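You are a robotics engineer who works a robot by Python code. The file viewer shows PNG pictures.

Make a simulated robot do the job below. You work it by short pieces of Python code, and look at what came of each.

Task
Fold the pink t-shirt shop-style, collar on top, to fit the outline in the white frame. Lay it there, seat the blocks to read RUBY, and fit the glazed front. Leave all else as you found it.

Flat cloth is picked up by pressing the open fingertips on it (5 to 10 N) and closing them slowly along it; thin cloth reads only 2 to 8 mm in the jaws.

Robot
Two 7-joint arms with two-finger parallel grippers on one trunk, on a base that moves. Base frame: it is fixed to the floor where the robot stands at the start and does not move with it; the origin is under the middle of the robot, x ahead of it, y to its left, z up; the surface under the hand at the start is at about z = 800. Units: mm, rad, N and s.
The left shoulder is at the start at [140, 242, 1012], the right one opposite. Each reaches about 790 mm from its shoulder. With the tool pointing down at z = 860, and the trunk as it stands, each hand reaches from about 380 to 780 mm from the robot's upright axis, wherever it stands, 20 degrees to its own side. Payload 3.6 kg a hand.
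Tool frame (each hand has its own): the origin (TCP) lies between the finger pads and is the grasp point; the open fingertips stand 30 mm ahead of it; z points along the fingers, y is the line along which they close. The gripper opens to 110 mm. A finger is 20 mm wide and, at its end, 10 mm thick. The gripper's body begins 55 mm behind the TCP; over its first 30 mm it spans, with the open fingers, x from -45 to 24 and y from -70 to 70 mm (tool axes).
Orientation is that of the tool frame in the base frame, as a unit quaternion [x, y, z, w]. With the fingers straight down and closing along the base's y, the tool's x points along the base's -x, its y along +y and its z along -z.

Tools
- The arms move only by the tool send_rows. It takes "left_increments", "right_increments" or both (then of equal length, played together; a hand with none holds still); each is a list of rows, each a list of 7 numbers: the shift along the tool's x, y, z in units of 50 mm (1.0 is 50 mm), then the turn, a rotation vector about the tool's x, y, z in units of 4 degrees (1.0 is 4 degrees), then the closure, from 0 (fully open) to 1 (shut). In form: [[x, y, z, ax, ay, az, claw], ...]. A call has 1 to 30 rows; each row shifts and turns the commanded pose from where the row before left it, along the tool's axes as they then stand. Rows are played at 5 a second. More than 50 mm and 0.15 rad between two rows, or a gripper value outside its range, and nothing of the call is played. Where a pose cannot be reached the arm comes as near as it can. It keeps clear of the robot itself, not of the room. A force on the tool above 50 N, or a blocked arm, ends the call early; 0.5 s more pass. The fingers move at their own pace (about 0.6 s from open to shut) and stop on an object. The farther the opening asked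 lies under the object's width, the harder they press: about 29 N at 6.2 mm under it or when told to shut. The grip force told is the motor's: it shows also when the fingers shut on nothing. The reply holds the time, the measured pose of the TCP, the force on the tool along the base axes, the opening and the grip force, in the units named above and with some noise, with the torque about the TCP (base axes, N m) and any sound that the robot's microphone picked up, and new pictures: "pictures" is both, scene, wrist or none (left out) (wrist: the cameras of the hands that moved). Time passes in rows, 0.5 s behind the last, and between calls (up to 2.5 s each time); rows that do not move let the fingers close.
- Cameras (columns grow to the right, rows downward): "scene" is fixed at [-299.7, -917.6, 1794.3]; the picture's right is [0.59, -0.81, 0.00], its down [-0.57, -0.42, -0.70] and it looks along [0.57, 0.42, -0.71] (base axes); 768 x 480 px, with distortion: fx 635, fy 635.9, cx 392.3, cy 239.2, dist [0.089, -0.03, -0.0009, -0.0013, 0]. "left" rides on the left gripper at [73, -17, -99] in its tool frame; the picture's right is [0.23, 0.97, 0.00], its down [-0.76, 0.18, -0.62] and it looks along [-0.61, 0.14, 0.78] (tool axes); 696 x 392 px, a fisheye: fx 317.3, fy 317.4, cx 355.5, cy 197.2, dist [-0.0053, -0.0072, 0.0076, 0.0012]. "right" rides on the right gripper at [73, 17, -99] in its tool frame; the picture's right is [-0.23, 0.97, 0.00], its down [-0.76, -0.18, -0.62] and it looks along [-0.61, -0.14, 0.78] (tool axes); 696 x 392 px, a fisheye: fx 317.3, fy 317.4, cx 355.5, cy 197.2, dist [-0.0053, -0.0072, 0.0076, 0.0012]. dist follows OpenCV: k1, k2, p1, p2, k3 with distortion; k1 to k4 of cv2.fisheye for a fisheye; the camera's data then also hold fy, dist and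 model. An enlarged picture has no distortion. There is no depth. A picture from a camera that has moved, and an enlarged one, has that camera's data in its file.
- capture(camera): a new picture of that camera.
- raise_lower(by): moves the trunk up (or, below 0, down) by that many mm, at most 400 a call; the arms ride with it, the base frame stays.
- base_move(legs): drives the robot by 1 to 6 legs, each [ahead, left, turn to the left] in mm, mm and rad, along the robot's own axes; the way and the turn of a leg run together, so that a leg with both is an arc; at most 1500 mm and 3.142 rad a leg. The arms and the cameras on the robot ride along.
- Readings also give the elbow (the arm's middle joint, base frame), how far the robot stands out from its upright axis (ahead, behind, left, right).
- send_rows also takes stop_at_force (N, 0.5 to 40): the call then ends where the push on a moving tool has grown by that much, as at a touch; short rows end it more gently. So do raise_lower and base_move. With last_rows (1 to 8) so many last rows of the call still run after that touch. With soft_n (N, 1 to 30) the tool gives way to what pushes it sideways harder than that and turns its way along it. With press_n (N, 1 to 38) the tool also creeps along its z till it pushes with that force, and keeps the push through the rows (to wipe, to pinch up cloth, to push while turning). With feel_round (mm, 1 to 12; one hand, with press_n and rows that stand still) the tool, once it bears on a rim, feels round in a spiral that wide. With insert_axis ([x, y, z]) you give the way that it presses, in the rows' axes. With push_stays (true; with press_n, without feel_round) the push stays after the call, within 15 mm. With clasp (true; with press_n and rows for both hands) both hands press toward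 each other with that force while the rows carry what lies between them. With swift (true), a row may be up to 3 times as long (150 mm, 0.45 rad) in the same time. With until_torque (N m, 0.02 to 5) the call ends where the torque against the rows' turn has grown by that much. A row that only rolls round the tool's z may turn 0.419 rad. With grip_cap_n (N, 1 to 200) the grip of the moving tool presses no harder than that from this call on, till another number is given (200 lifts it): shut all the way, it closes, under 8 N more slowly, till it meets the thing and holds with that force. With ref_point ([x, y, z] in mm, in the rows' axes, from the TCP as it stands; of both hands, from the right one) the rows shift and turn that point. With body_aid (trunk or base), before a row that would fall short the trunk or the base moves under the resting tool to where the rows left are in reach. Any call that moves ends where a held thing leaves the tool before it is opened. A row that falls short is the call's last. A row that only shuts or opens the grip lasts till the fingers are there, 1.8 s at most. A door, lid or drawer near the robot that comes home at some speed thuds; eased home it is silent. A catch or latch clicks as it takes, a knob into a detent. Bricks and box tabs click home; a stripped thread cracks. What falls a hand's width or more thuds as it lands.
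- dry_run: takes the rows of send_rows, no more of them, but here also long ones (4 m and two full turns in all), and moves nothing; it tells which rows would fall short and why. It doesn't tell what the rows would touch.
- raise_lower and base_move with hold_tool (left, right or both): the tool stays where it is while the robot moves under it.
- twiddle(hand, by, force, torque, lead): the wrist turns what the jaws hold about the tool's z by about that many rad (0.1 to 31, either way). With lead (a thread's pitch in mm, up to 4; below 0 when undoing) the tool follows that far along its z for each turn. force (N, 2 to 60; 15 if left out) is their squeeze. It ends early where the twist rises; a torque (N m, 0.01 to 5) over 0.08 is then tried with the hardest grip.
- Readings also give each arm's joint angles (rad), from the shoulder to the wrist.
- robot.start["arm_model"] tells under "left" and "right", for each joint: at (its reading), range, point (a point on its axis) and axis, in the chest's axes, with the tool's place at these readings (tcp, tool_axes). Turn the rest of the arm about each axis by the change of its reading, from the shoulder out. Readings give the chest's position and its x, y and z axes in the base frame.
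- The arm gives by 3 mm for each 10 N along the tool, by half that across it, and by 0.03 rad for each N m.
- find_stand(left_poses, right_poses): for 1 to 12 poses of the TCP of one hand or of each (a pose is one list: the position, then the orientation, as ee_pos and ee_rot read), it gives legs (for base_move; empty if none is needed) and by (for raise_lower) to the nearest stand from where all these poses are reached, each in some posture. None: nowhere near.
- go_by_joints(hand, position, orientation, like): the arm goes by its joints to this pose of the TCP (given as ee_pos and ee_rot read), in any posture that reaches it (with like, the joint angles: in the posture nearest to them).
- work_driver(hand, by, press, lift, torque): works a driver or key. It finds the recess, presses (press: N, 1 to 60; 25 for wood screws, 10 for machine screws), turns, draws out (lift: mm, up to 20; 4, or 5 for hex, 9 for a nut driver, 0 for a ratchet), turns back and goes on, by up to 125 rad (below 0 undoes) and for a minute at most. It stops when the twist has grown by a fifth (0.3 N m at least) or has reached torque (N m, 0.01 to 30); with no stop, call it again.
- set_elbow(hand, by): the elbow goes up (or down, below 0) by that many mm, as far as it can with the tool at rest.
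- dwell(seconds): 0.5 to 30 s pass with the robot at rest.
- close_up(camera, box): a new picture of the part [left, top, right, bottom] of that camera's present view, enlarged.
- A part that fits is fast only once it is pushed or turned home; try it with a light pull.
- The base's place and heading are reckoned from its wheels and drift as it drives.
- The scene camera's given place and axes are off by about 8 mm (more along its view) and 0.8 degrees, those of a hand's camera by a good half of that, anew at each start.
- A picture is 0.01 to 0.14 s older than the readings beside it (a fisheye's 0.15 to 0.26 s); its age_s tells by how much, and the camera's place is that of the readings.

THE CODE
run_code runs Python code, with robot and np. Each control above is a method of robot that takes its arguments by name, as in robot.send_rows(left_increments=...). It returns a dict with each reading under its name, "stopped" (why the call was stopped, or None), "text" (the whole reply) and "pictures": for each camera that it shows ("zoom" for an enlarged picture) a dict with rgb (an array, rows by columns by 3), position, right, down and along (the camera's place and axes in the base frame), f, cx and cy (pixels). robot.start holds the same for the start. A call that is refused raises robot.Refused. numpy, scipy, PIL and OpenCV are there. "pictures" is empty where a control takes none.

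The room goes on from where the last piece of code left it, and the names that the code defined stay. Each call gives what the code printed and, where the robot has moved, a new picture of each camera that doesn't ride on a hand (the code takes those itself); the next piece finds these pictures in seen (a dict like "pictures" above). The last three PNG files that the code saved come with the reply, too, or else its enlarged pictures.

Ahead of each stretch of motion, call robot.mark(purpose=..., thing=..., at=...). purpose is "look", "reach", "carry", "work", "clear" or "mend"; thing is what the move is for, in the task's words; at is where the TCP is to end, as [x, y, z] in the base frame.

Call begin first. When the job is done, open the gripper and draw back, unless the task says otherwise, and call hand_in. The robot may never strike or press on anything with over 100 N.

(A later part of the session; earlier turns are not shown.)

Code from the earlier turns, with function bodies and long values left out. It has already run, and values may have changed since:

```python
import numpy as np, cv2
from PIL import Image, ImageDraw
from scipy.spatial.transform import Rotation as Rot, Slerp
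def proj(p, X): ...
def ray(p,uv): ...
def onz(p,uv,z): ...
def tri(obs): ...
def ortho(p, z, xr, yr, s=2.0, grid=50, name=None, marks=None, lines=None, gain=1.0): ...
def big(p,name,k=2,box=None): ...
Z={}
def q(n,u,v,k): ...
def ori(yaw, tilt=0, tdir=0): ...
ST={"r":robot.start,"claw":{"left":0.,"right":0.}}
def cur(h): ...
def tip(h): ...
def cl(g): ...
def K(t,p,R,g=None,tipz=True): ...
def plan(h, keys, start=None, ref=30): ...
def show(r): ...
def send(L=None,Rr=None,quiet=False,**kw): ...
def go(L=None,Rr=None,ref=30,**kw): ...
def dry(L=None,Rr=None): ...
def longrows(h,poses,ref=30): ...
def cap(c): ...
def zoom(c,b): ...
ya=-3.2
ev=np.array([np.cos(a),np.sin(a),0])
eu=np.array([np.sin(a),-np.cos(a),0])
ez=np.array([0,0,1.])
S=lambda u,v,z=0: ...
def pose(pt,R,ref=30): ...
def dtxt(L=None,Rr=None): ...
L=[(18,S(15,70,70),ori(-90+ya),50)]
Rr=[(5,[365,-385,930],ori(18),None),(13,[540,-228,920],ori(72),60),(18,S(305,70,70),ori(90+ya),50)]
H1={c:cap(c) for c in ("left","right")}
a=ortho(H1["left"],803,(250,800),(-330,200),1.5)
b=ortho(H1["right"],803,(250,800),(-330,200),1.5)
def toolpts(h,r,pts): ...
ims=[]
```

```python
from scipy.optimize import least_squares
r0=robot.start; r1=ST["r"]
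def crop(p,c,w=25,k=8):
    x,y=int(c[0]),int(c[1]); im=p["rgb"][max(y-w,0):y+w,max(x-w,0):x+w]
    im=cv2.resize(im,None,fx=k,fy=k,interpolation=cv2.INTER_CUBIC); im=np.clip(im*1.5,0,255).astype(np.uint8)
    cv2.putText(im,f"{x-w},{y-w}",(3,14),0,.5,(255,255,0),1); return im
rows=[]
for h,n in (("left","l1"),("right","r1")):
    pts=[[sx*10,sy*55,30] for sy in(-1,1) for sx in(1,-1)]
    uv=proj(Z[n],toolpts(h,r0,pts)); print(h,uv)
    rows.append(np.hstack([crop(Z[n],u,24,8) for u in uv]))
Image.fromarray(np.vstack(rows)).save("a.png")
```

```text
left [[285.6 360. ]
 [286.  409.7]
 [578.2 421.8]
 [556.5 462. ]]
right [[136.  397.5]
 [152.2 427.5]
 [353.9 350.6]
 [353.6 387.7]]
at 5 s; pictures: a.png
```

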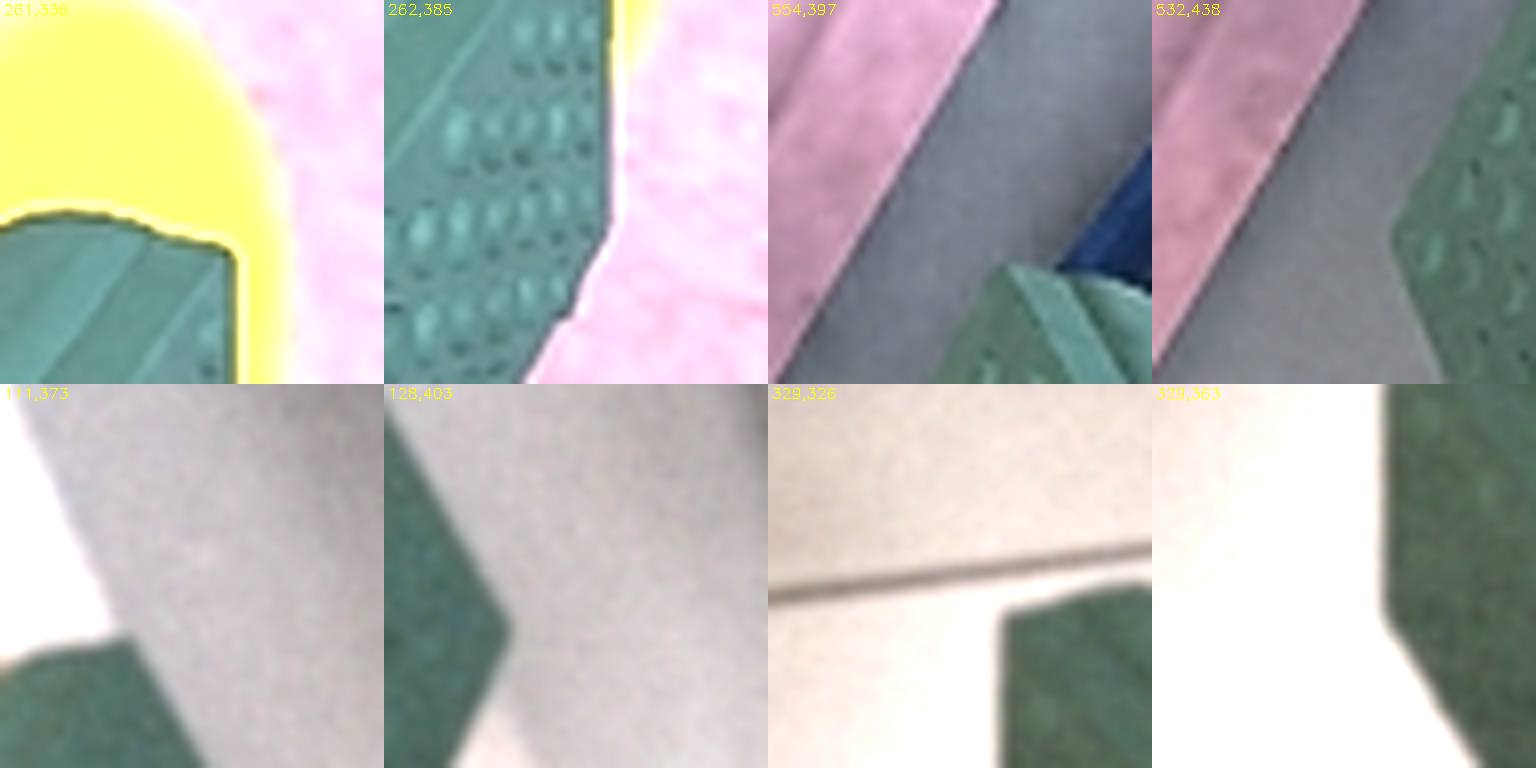

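```python
def adj(p,d):
    # d: shift (3) and turn (3, deg) in the camera's own axes
    R=np.array([p["right"],p["down"],p["along"]]).T
    Rn=R@Rot.from_rotvec(np.radians(d[3:6])).as_matrix()
    o=dict(p); o["position"]=np.array(p["position"])+R@np.array(d[:3]); o["right"],o["down"],o["along"]=Rn.T; return o
FO={"left":[(Z["l1"],r0,(1,-1),(290.1,366.8)),(Z["l1"],r0,(-1,-1),(290,413)),(Z["l1"],r0,(1,1),(583.3,429.1)),(Z["l1"],r0,(-1,1),(561.3,467.5)),
            (Z["fleft"],r1,(1,-1),(204,266.5)),(Z["fleft"],r1,(1,1),(499,331.5)),(Z["fleft"],r1,(-1,1),(463.5,415))],
    "right":[(Z["r1"],r0,(1,-1),(127.3,403.9)),(Z["r1"],r0,(-1,-1),(143.6,433.3)),(Z["r1"],r0,(1,1),(357.4,354.3)),(Z["r1"],r0,(-1,1),(357.1,391)),
            (Z["fright"],r1,(1,-1),(154,331.5)),(Z["fright"],r1,(1,1),(477.5,261)),(Z["fright"],r1,(-1,-1),(193.5,421))]}
def fres(h,d,c,w):
    o=[]
    for p,r,(sx,sy),uv in FO[h]:
        X=toolpts(h,r,[sx*w,sy*(r[h+"_finger_gap"]+c)/2,30])
        o+=list((proj(adj(p,d),X)-uv)/p["f"]*150/0.25)
    return o
def res(x):
    return fres("left",x[:6],x[12],x[14])+fres("right",x[6:12],x[13],x[14])+list(x[:3]/2.6)+list(x[3:6]/.27)+list(x[6:9]/2.6)+list(x[9:12]/.27)
s=least_squares(res,np.r_[np.zeros(14),10]); x=s.x; print(x.round(2).tolist()); print(np.array(res(x)))
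MC={"left":x[:6],"right":x[6:12],"scene":np.zeros(6)}
a=ortho(adj(H1["left"],MC["left"]),803,(250,800),(-100,160),2.2,marks=[S(15,70)]); b=ortho(adj(H1["right"],MC["right"]),803,(250,800),(-290,0),2.2,marks=[S(305,70)])
Image.fromarray(np.hstack([a,b])).save("c.png")
for z in (803,806,809):
    pl=adj(H1["left"],MC["left"]); pr=adj(H1["right"],MC["right"])
    f=lambda p,u,v:onz(p,(u/2-.25,v/2-.25),z)
    print(z,"hem",f(pl,198,121),f(pl,901,225),"sleeve tips",f(pr,378,395),f(pr,1337,205),"collar",f(pr,716,26),"pits",f(pr,601,462),f(pr,1191,344))
```

```text
[-1.12, -1.68, -1.78, 0.03, -0.16, -0.28, 2.55, -2.59, 4.51, 0.05, -0.25, 0.02, 1.95, 3.14, 9.68]
[-0.4 -0.9 -0.3  0.4 -1.1 -0.6  0.2 -1.2  0.6  0.7  0.5 -0.5  0.4  2.  -1.6 -1.9 -0.3 -1.9 -0.9 -1.9 -1.3 -1.3  1.4  1.7  2.2  2.9  0.5  2.2 -0.4 -0.6 -0.7
  0.1 -0.6 -1.1  1.  -1.   1.7  0.2 -0.9  0.1]
803 hem [384.4 113.1 803. ] [652.3  99.7 803. ] sleeve tips [ 730.7 -162.3  803. ] [ 293.  -147.8  803. ] collar [ 554.6 -251.3  803. ] pits [ 649.8 -100.4  803. ] [380.1 -89.8 803. ]
806 hem [387.3 113.9 806. ] [651.1 100.8 806. ] sleeve tips [ 727.8 -164.   806. ] [ 297.  -149.7  806. ] collar [ 554.5 -251.6  806. ] pits [ 648.2 -103.1  806. ] [382.8 -92.6 806. ]
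809 hem [390.2 114.8 809. ] [650.  101.8 809. ] sleeve tips [ 725.  -165.6  809. ] [ 301.1 -151.5  809. ] collar [ 554.5 -251.9  809. ] pits [ 646.7 -105.7  809. ] [385.5 -95.4 809. ]
at 5 s; pictures: c.png
```

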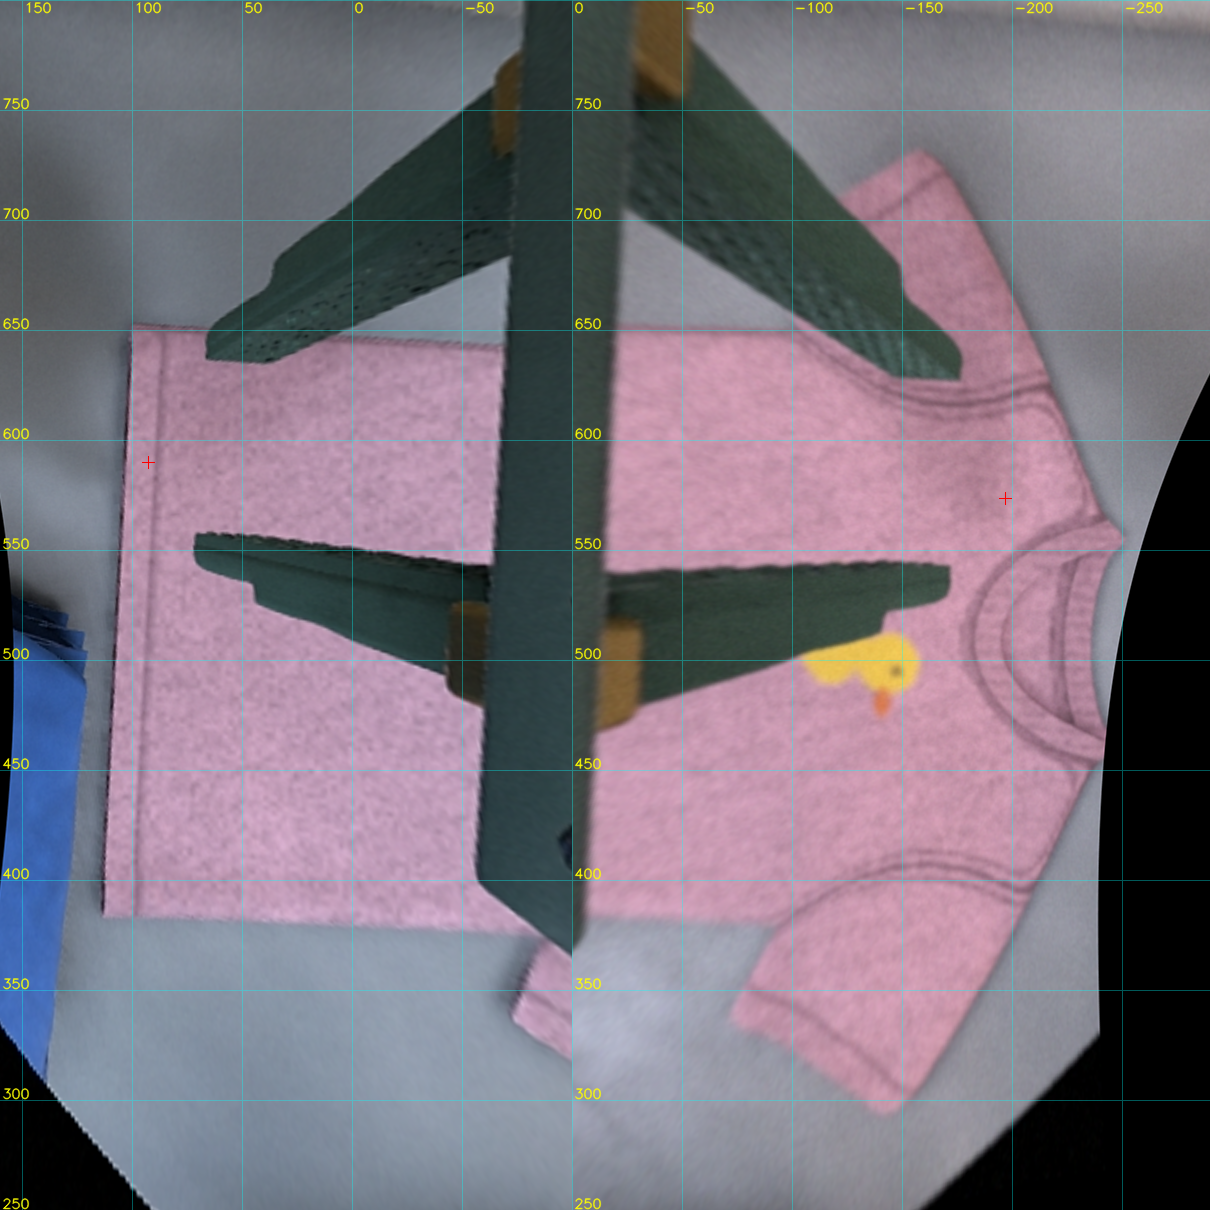

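```python
robot.mark(purpose="reach",thing="pink t-shirt",at=[580,-203,833])
go([(7,[588,87,813],ori(-90+ya),50)],[(7,[580,-203,813],ori(90+ya),50)])
def still(h,n,g=None):
    c0=ST["claw"][h]; c1=c0 if g is None else cl(g)
    return [[0,0,0,0,0,0,float(c0+(c1-c0)*(i+1)/n)] for i in range(n)]
r=send(still("left",6),still("right",6),press_n=7)
print(r["text"])
```

```text
left tip [587.5  87.2 813.1] rv [  0.1   0.1 -92.9] F [-0.3, 0.0, 0.2] gap 50.2 gf 0.2 q [1.703, 0.351, -1.197, 1.529, 2.234, -2.361, 0.372]
right tip [ 579.9 -203.1  813.7] rv [ 0.1  0.1 86.9] F [-0.2, 0.1, 0.1] gap 51.6 gf 0.0 q [-0.845, 2.487, 1.103, 1.689, 2.318, -1.573, -0.124]
t 6.6 stopped: None | ["left joints allow a turn about the tool's z of: [3.665, -3.491]", "right joints allow a turn about the tool's z of: [3.142, -2.967]"] [121.8, 0.1, 1018.3] [-0.8, 2.2, -0.002]
left tip [587.6  87.1 802. ] rv [  0.1  -0.1 -92.9] F [1.4, 0.5, 7.1] gap 50.2 gf 0.0 q [1.67, 0.349, -1.192, 1.529, 2.19, -2.344, 0.353]
right tip [ 580.1 -202.2  802.2] rv [ 0.1 -0.5 86.9] F [0.3, 0.5, 8.8] gap 48.4 gf 0.0 q [-0.869, 2.484, 1.098, 1.695, 2.281, -1.536, -0.133]
t 8.1 stopped: None | ["left joints allow a turn about the tool's z of: [3.665, -3.491]", "right joints allow a turn about the tool's z of: [3.142, -2.967]"] [121.2, 0.1, 1018.7] [-0.8, 2.2, -0.002]
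t: 8.1
left_ee_pos: [587.5, 87.1, 832.0]
left_ee_rot: [0.725, 0.689, 0.001, 0.001]
left_force: [1.4, 0.5, 7.1]
left_mean force: [0.27, 0.21, 1.94]
left_moment: [-0.02, -0.03, -0.01]
left_finger_gap: 50.2
left_finger_force: 0.0
left_joint angles: [1.67, 0.349, -1.192, 1.529, 2.19, -2.344, 0.353]
left_elbow: [436.0, 323.1, 950.0]
right_ee_pos: [580.0, -202.4, 832.2]
right_ee_rot: [-0.688, 0.726, 0.001, 0.004]
right_force: [0.3, 0.5, 8.8]
right_mean force: [0.09, 0.38, 1.8]
right_moment: [-0.05, 0.11, 0.0]
right_finger_gap: 48.4
right_finger_force: 0.0
right_joint angles: [-0.869, 2.484, 1.098, 1.695, 2.281, -1.536, -0.133]
right_elbow: [390.1, -411.8, 1092.1]
left joints allow a turn about the tool's z of: [3.665, -3.491]
right joints allow a turn about the tool's z of: [3.142, -2.967]
trunk travel left (down, up): [-132.0, 631.0]
robot x, y, heading: [-0.8, 2.2, -0.002]
stands out: [650.0, 270.0, 400.0, 490.0]
chest position: [121.2, 0.1, 1018.7]
chest axes: [[0.942, 0.0, -0.3356], [-0.0001, 1.0, -0.0001], [0.3356, 0.0001, 0.942]]
at 8 s; pictures: scene
```

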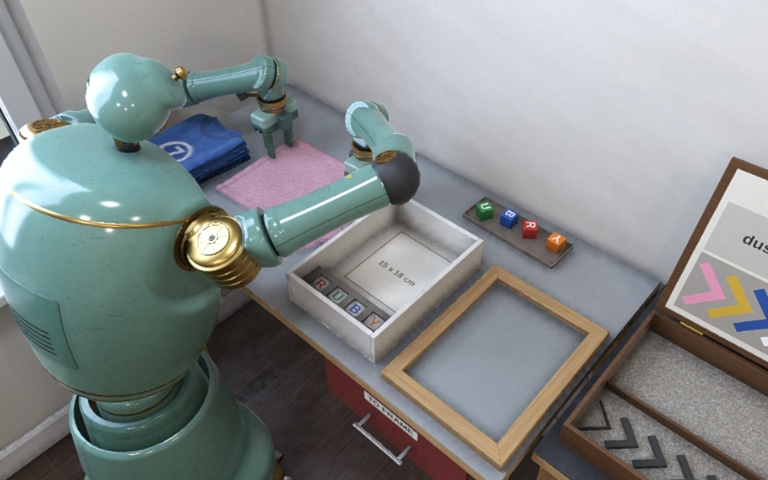

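```python
robot.mark(purpose="work",thing="pink t-shirt",at=[580,-202,832])
r=send(still("left",1)+still("left",12,0)+[[0]*6+[1.]]*2,still("right",1)+still("right",12,0)+[[0]*6+[1.]]*2,press_n=7)
def capc(c): return adj(cap(c),MC[c])
def zoomc(c,b): return adj(zoom(c,b),MC[c])
def two(name="a.png",k=1.15):
    a,b=capc("left"),capc("right")
    im=np.vstack([a["rgb"],b["rgb"]]); Image.fromarray(im).resize((int(im.shape[1]*k*1.4),int(im.shape[0]*k*1.4)),Image.LANCZOS).save(name); return a,b
two()
big(zoom("scene",[140,60,420,260]),"b.png",1.8)
print("blue top",tri([q("sh",352,136,1.6),q("blue",512,1031,1.6)]))
```

```text
left tip [586.9  86.3 802. ] rv [  0.1  -0.3 -93.2] F [-0.5, 0.1, 7.3] gap 4.6 gf 17.8 q [1.672, 0.349, -1.192, 1.534, 2.189, -2.339, 0.346]
right tip [ 579.6 -202.   802.3] rv [ 0.1 -0.3 86.4] F [-0.4, 1.9, 7.1] gap 4.9 gf 18.5 q [-0.862, 2.489, 1.087, 1.695, 2.286, -1.534, -0.124]
t 13.3 stopped: None | ["left joints allow a turn about the tool's z of: [3.665, -3.491]", "right joints allow a turn about the tool's z of: [3.142, -2.967]"] [121.0, 0.2, 1018.4] [-0.8, 2.2, -0.002]
blue top (array([507.4, 204.3, 898.8]), [4.5, 4.5])
at 13 s; pictures: scene, a.png, b.png
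```

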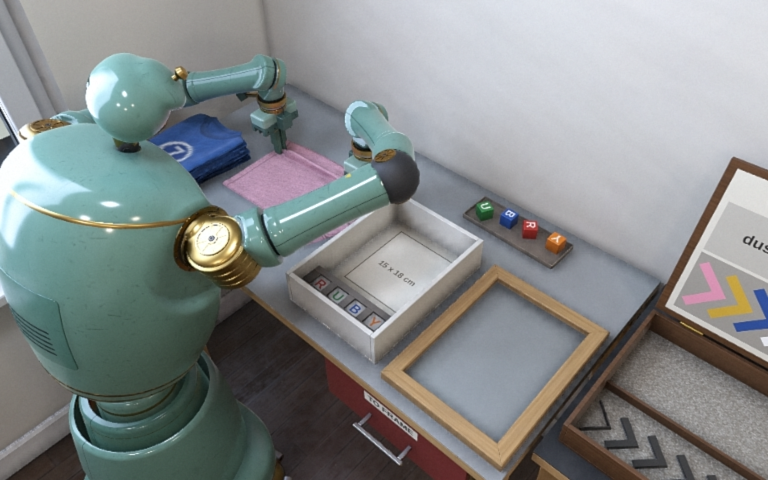

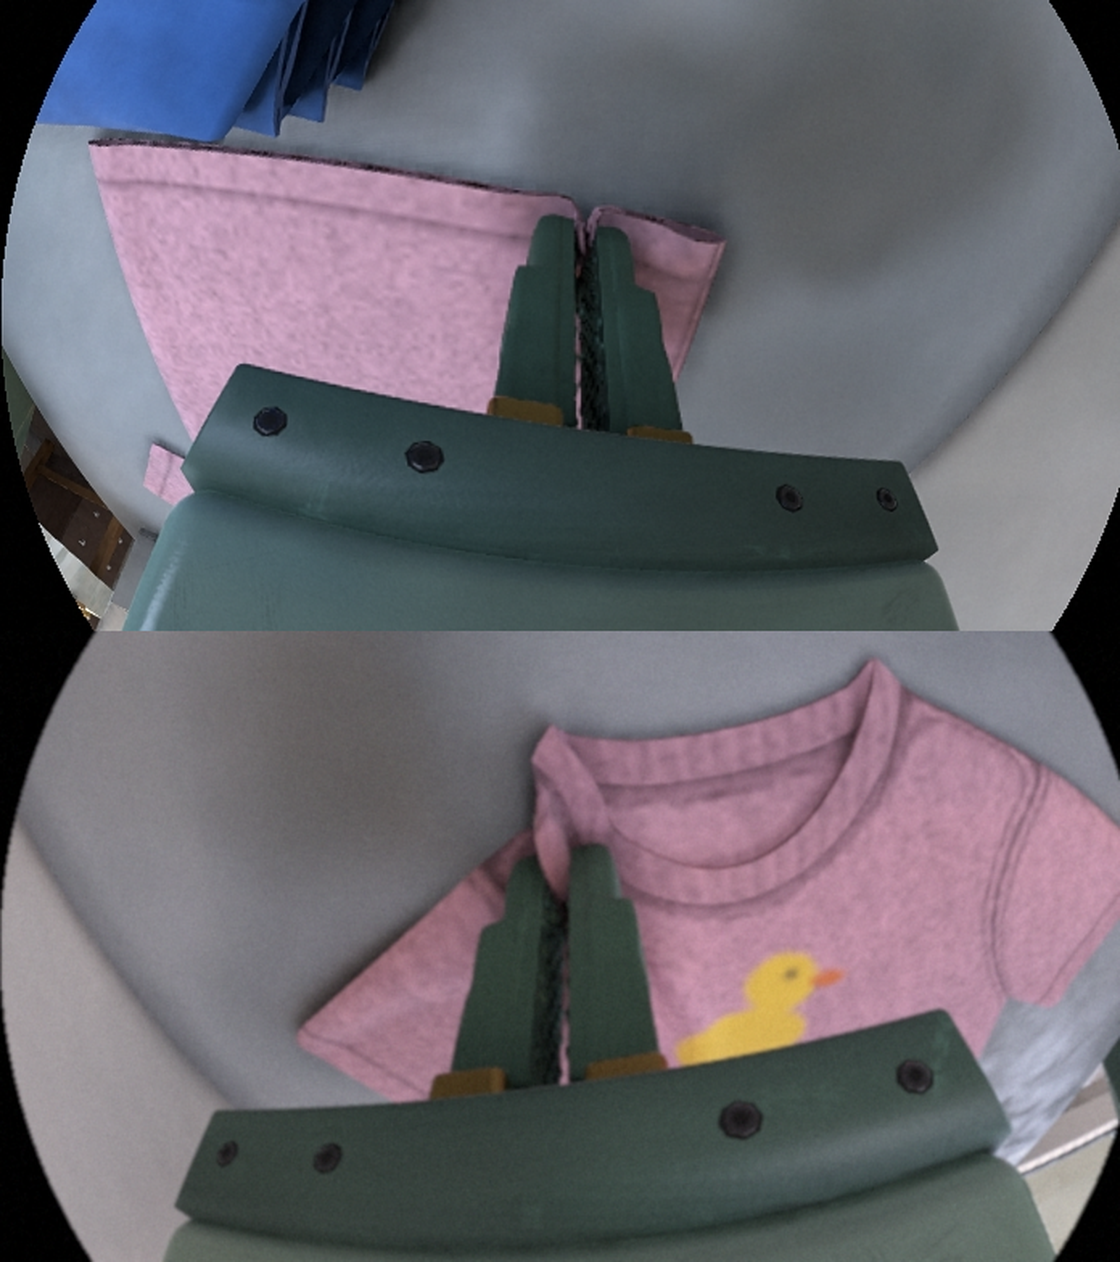

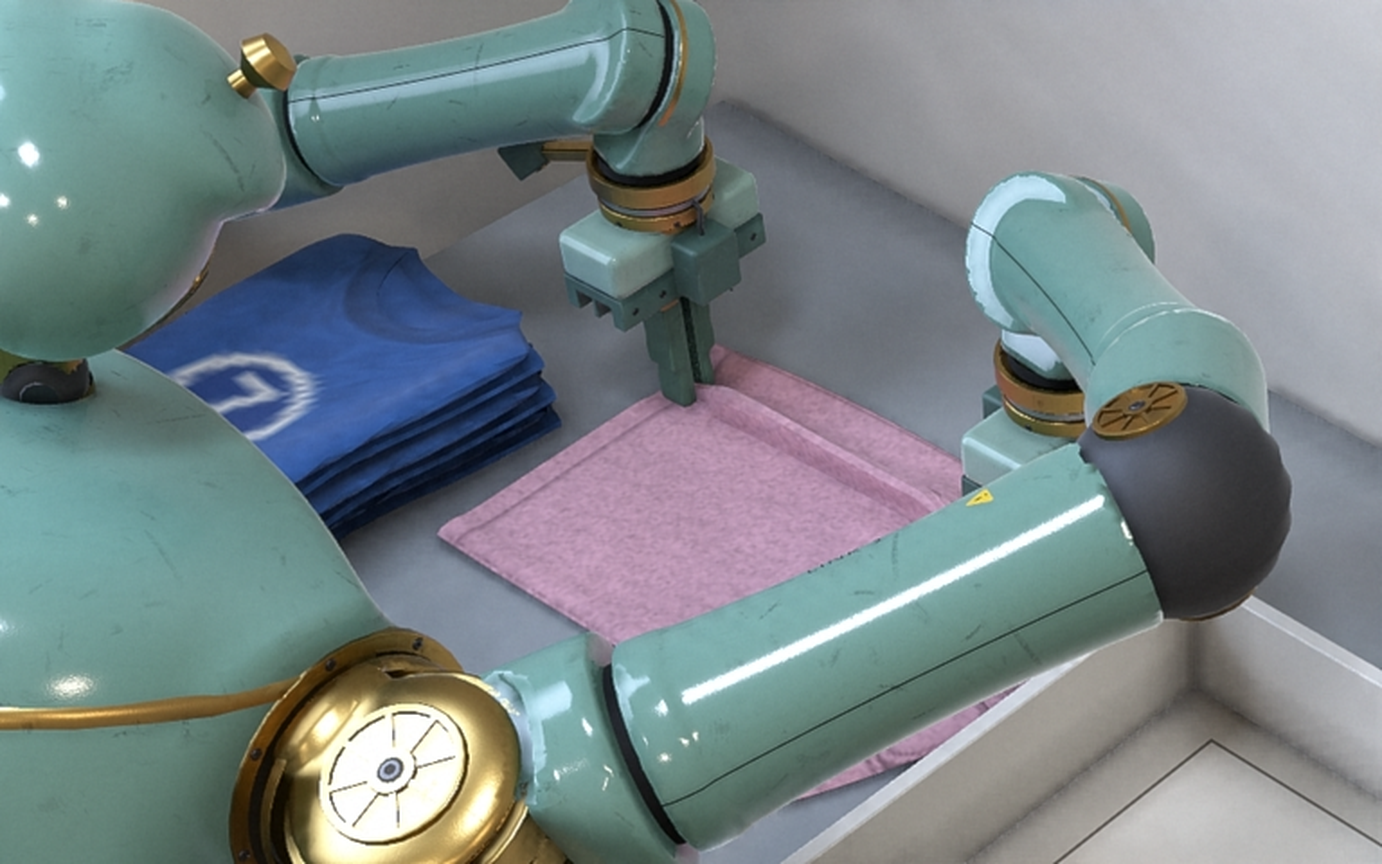

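```python
tL,tR=tip("left"),tip("right")
robot.mark(purpose="work",thing="pink t-shirt",at=[695,-209,1110])
def both(keys):
    L=[(t,tL+ev*dv+ez*dz,ori(-90+ya,tl,ya),None) for t,dv,dz,tl in keys]
    Rr=[(t,tR+ev*dv+ez*dz+eu*1.0,ori(90+ya,tl,ya),None) for t,dv,dz,tl in keys]
    return L,Rr
r=go(*both([(7,8,90,6),(14,60,205,22),(23,135,285,38)]))
print(r["left_elbow"],r["right_elbow"])
two()
big(zoom("scene",[140,0,460,260]),"b.png",1.8)
```

```text
left tip [ 722.1   79.6 1081.4] rv [ 28.9 -30.3 -89.3] F [0.2, -0.9, -0.6] gap 3.8 gf 28.7 q [2.061, 0.143, -0.902, 1.168, 1.707, -2.283, -0.028]
right tip [ 708.7 -210.4 1077.9] rv [-29.4 -27.8  84. ] F [-0.4, 1.1, -0.5] gap 4.6 gf 18.3 q [-0.752, 2.562, 1.62, 1.375, 2.009, -1.848, -0.15]
t 18.3 stopped: None | ['right hand out of reach, approached as far as the arm can: row 22 (row 22: joint 2 at its end (1 is at the shoulder); short by 6.0 mm and 0.017 rad)', "left joints allow a turn about the tool's z of: [2.967, -3.142]", "right joints allow a turn about the tool's z of: [3.142, -2.793]"] [121.7, 0.1, 1019.1] [-0.8, 2.2, -0.002]
[445.2, 263.9, 1077.1] [384.9, -388.0, 1140.9]
at 19 s; pictures: scene, a.png, b.png
```

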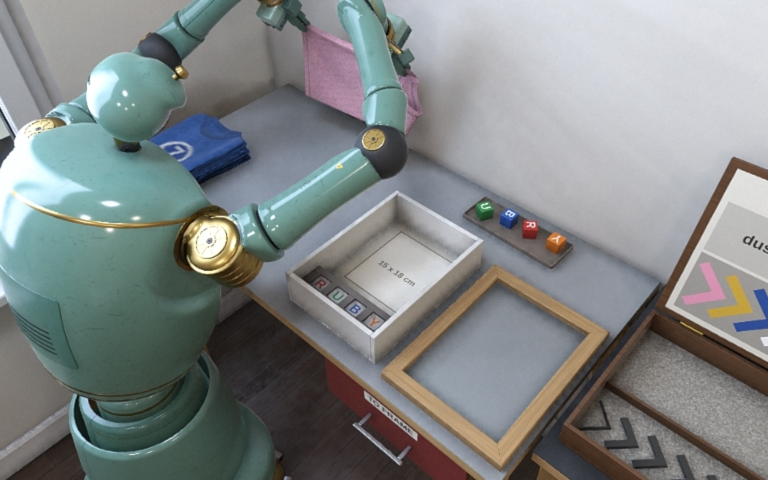

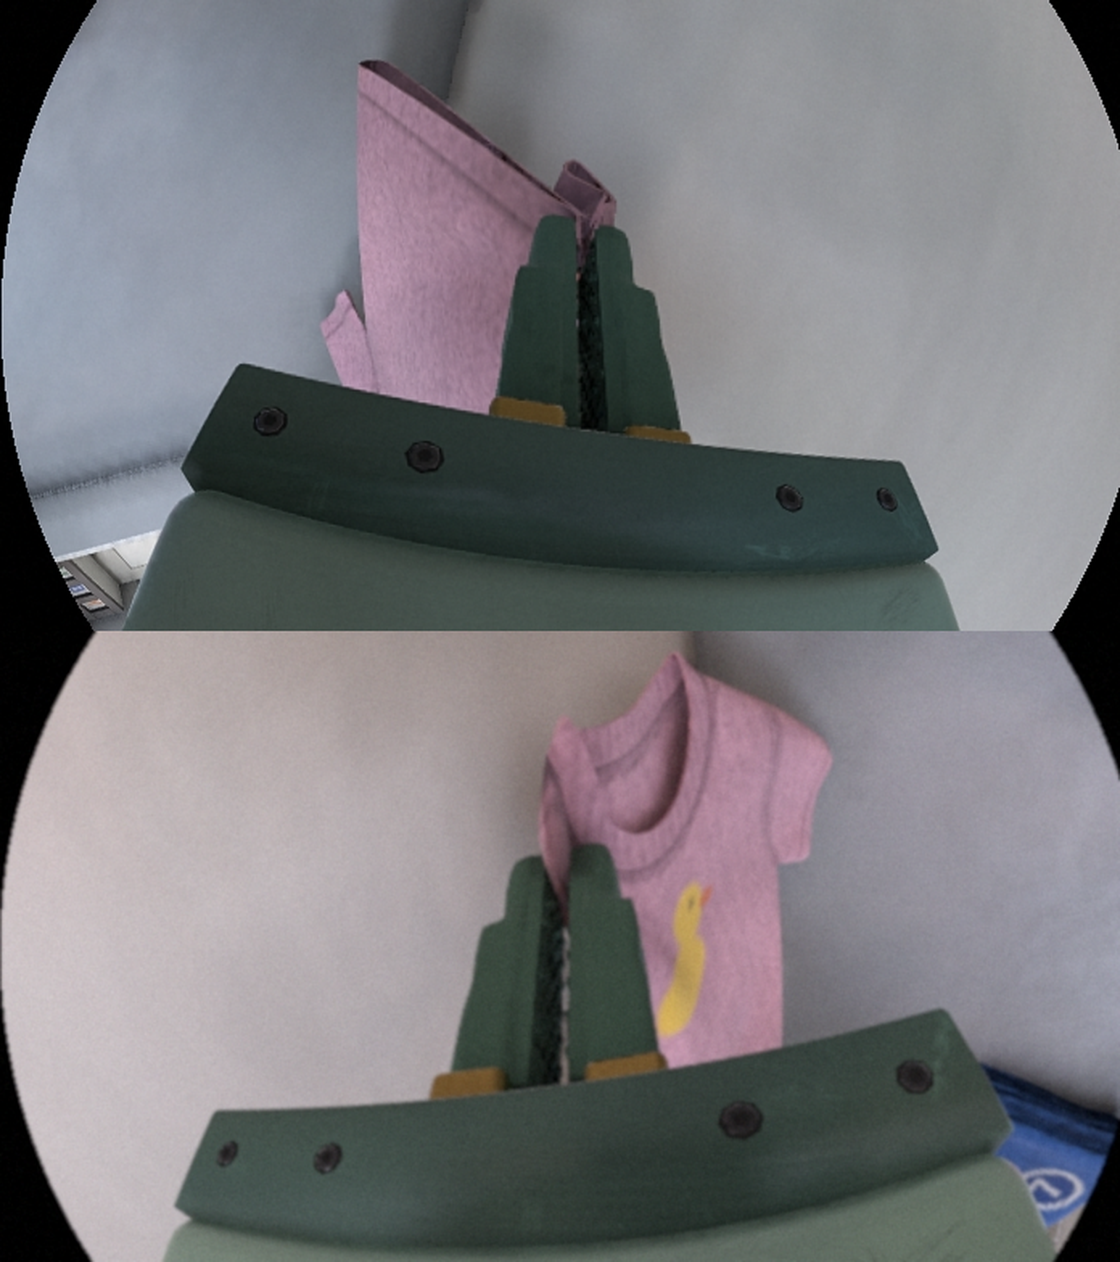

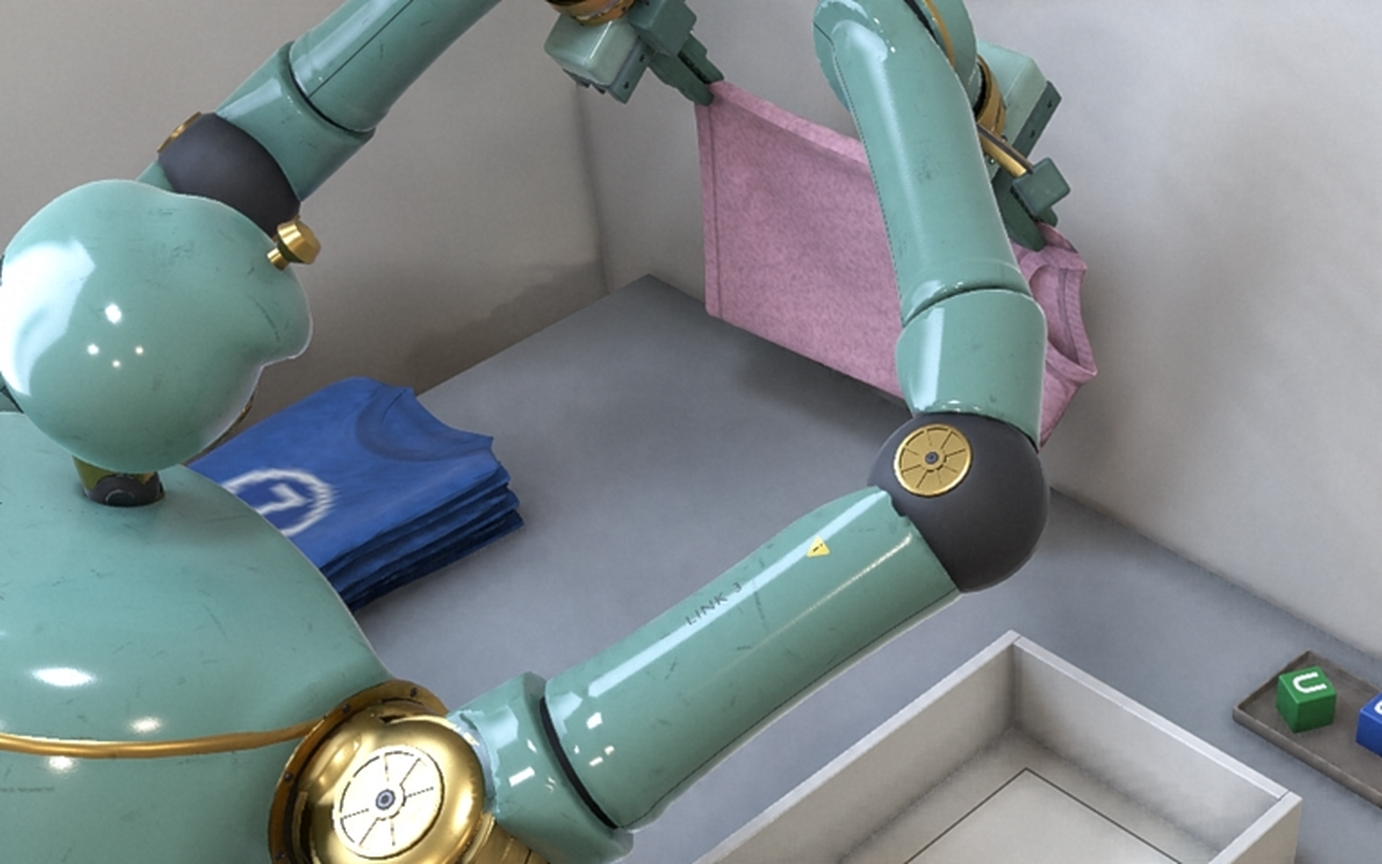

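```python
A=zoomc("left",[180,20,420,260]); B=zoomc("right",[310,0,550,240])
Image.fromarray(np.hstack([A["rgb"],B["rgb"]])).save("a.png")
pl,pr=capc("left"),capc("right")
k=1.61
print("cuff low",tri([(pl,(346/k,291/k)),(pr,(779/k,(863-631)/k))]),tri([(pl,(346/k,291/k)),(pr,(808/k,(860-631)/k))]))
print("cuff tip",tri([(pl,(321/k,326/k)),(pr,(832/k,(760-631)/k))]))
big(zoomc("left",[330,85,400,165]),"b.png",1.3)
```

```text
cuff low (array([713.6, -93.2, 861.3]), [8.9, 8.9]) (array([704.2, -94.5, 855.8]), [1.6, 1.6])
cuff tip (array([ 688.5, -156.5,  818. ]), [2.0, 2.0])
at 19 s; pictures: a.png, b.png
```

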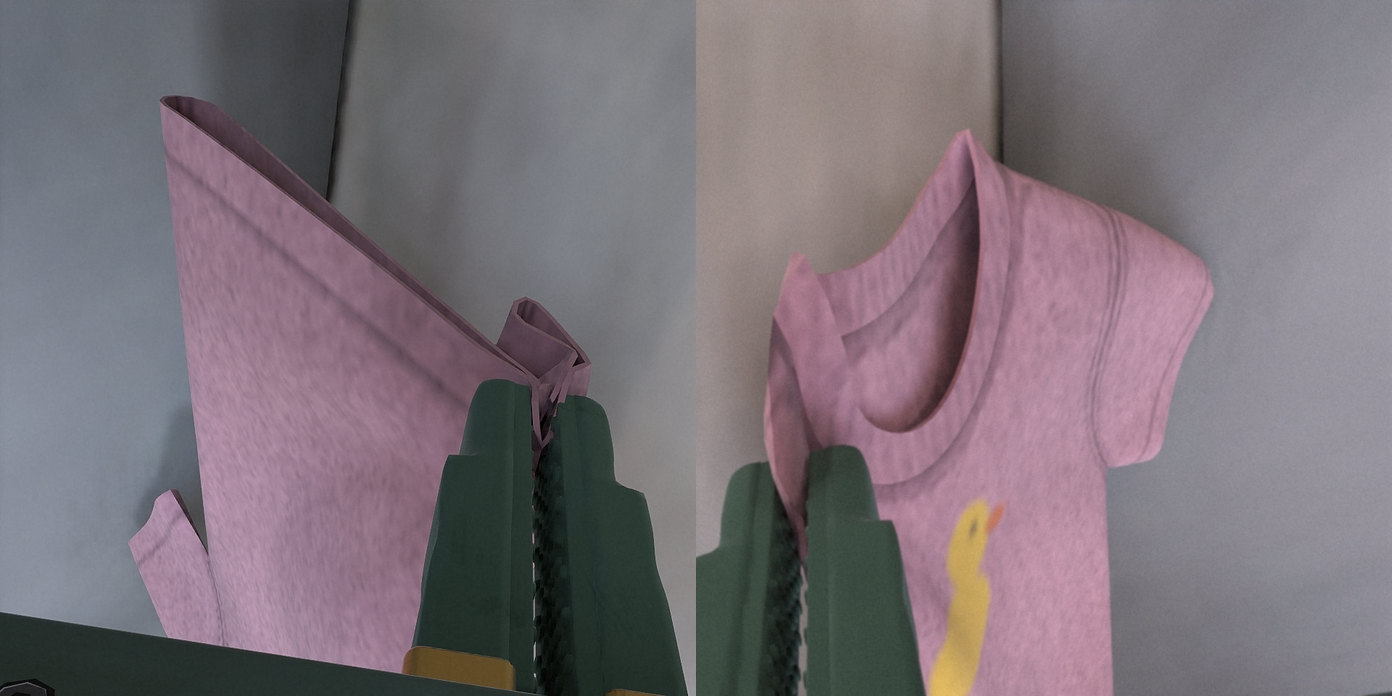

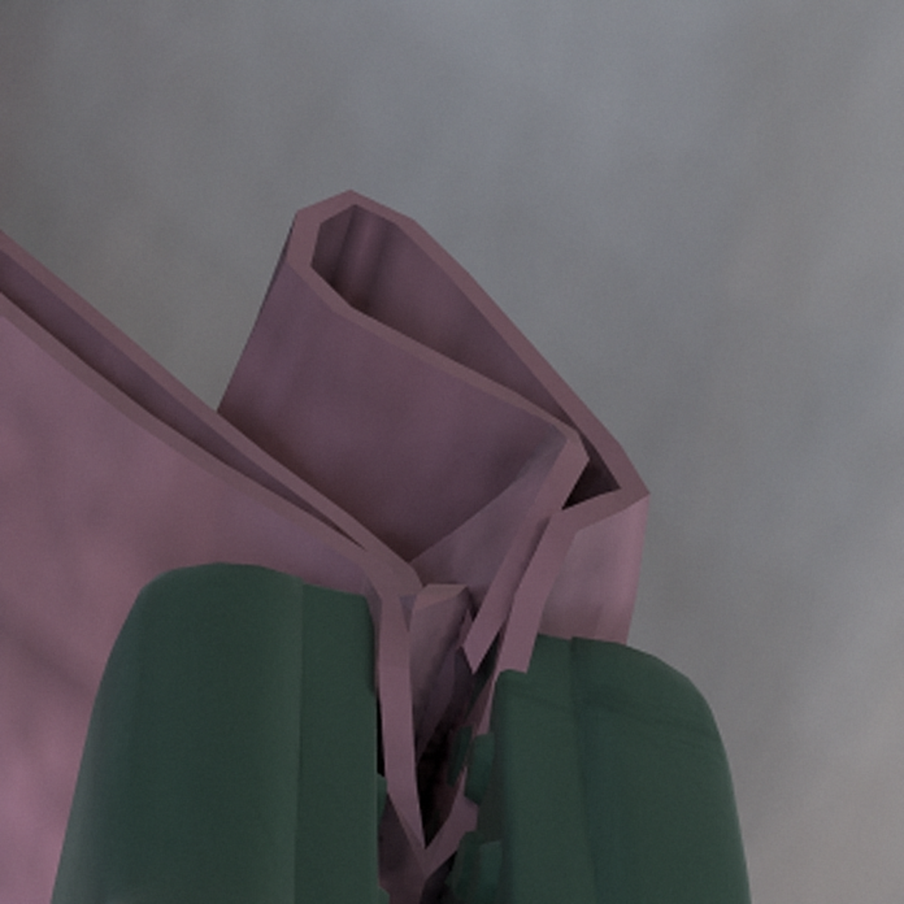

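```python
def both(keys):
    L=[(t,tL+ev*dv+ez*dz,ori(-90+ya,tl,ya),None) for t,dv,dz,tl in keys]
    Rr=[(t,tR+ev*dv+ez*dz+eu*1.0,ori(90+ya,tl,ya),None) for t,dv,dz,tl in keys]
    return L,Rr
for pre in ([],[(4,150,272,42)]):
  for dv,tl in [(-150,14),(-160,12),(-170,10),(-180,6),(-190,4)]:
    o=4 if pre else 0
    keys=pre+[(o+6,80+(20 if pre else 0),245,36),(o+13,-25,150,27),(o+20,dv+45,45,tl+6),(o+26,dv,9,tl)]
    L,Rr=both(keys)
    print(bool(pre),dv,tl,dtxt(plan("left",L)[0],plan("right",Rr)[0]))
```

```text
False -150 14 every row is in reach
False -160 12 right hand would fall short: row 26 (row 26: joint 4 at its end ; short by 4.0 mm and 0.0 rad
False -170 10 right hand would fall short: row 25 (row 25: joint 4 at its end ; short by 8.0 mm and 0.017 rad
False -180 6 every row is in reach
False -190 4 every row is in reach
True -150 14 every row is in reach
True -160 12 every row is in reach
True -170 10 right hand would fall short: row 29 (row 29: joint 4 at its end ; short by 8.0 mm and 0.017 rad
True -180 6 every row is in reach
True -190 4 every row is in reach
at 19 s; pictures: scene
```

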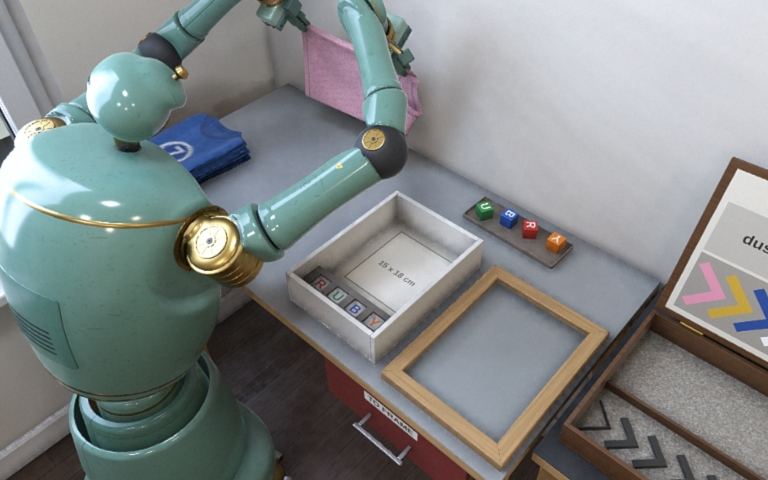

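```python
robot.mark(purpose="work",thing="pink t-shirt",at=[397,-193,841])
dv,tl=-180,6
r=go(*both([(6,80,247,36),(13,-25,152,27),(20,dv+45,47,tl+6),(26,dv,10,tl)]))
print(r["left_elbow"],r["right_elbow"])
pl,pr=two()
big(zoom("scene",[140,60,460,280]),"b.png",1.8)
```

```text
left tip [566.5  72.2 958.9] rv [ 21.9 -22.1 -91.3] F [0.1, 0.1, 0.1] gap 3.8 gf 29.1 q [2.005, 0.426, -1.208, 1.932, 2.169, -2.347, 0.649]
right tip [ 560.2 -202.5  960. ] rv [-22.5 -20.7  84.5] F [-0.2, 0.0, -0.1] gap 4.6 gf 18.4 q [-0.721, 2.295, 1.461, 2.093, 2.108, -1.834, 0.309]
t 23.3 stopped: stopped in row 14 (left hand): the arm was blocked (forearm on something outside); the commanded pose is now the measured one | ["left joints allow a turn about the tool's z of: [3.84, -2.967]", "right joints allow a turn about the tool's z of: [2.967, -3.491]", 'the left forearm leant on something, up to 51 N', 'hardest press of base, trunk or arm so far: 47 N', 'stops so far: 1', 'stopped in row 14 (left hand): the arm was blocked (forearm on something outside); the commanded pose is now the measured one'] [120.7, -0.7, 1019.9] [-0.9, 1.7, -0.003]
[433.0, 345.0, 1050.9] [339.2, -457.0, 1121.9]
at 24 s; hardest press of base, trunk or arm so far: 47 N; pictures: scene, a.png, b.png
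```

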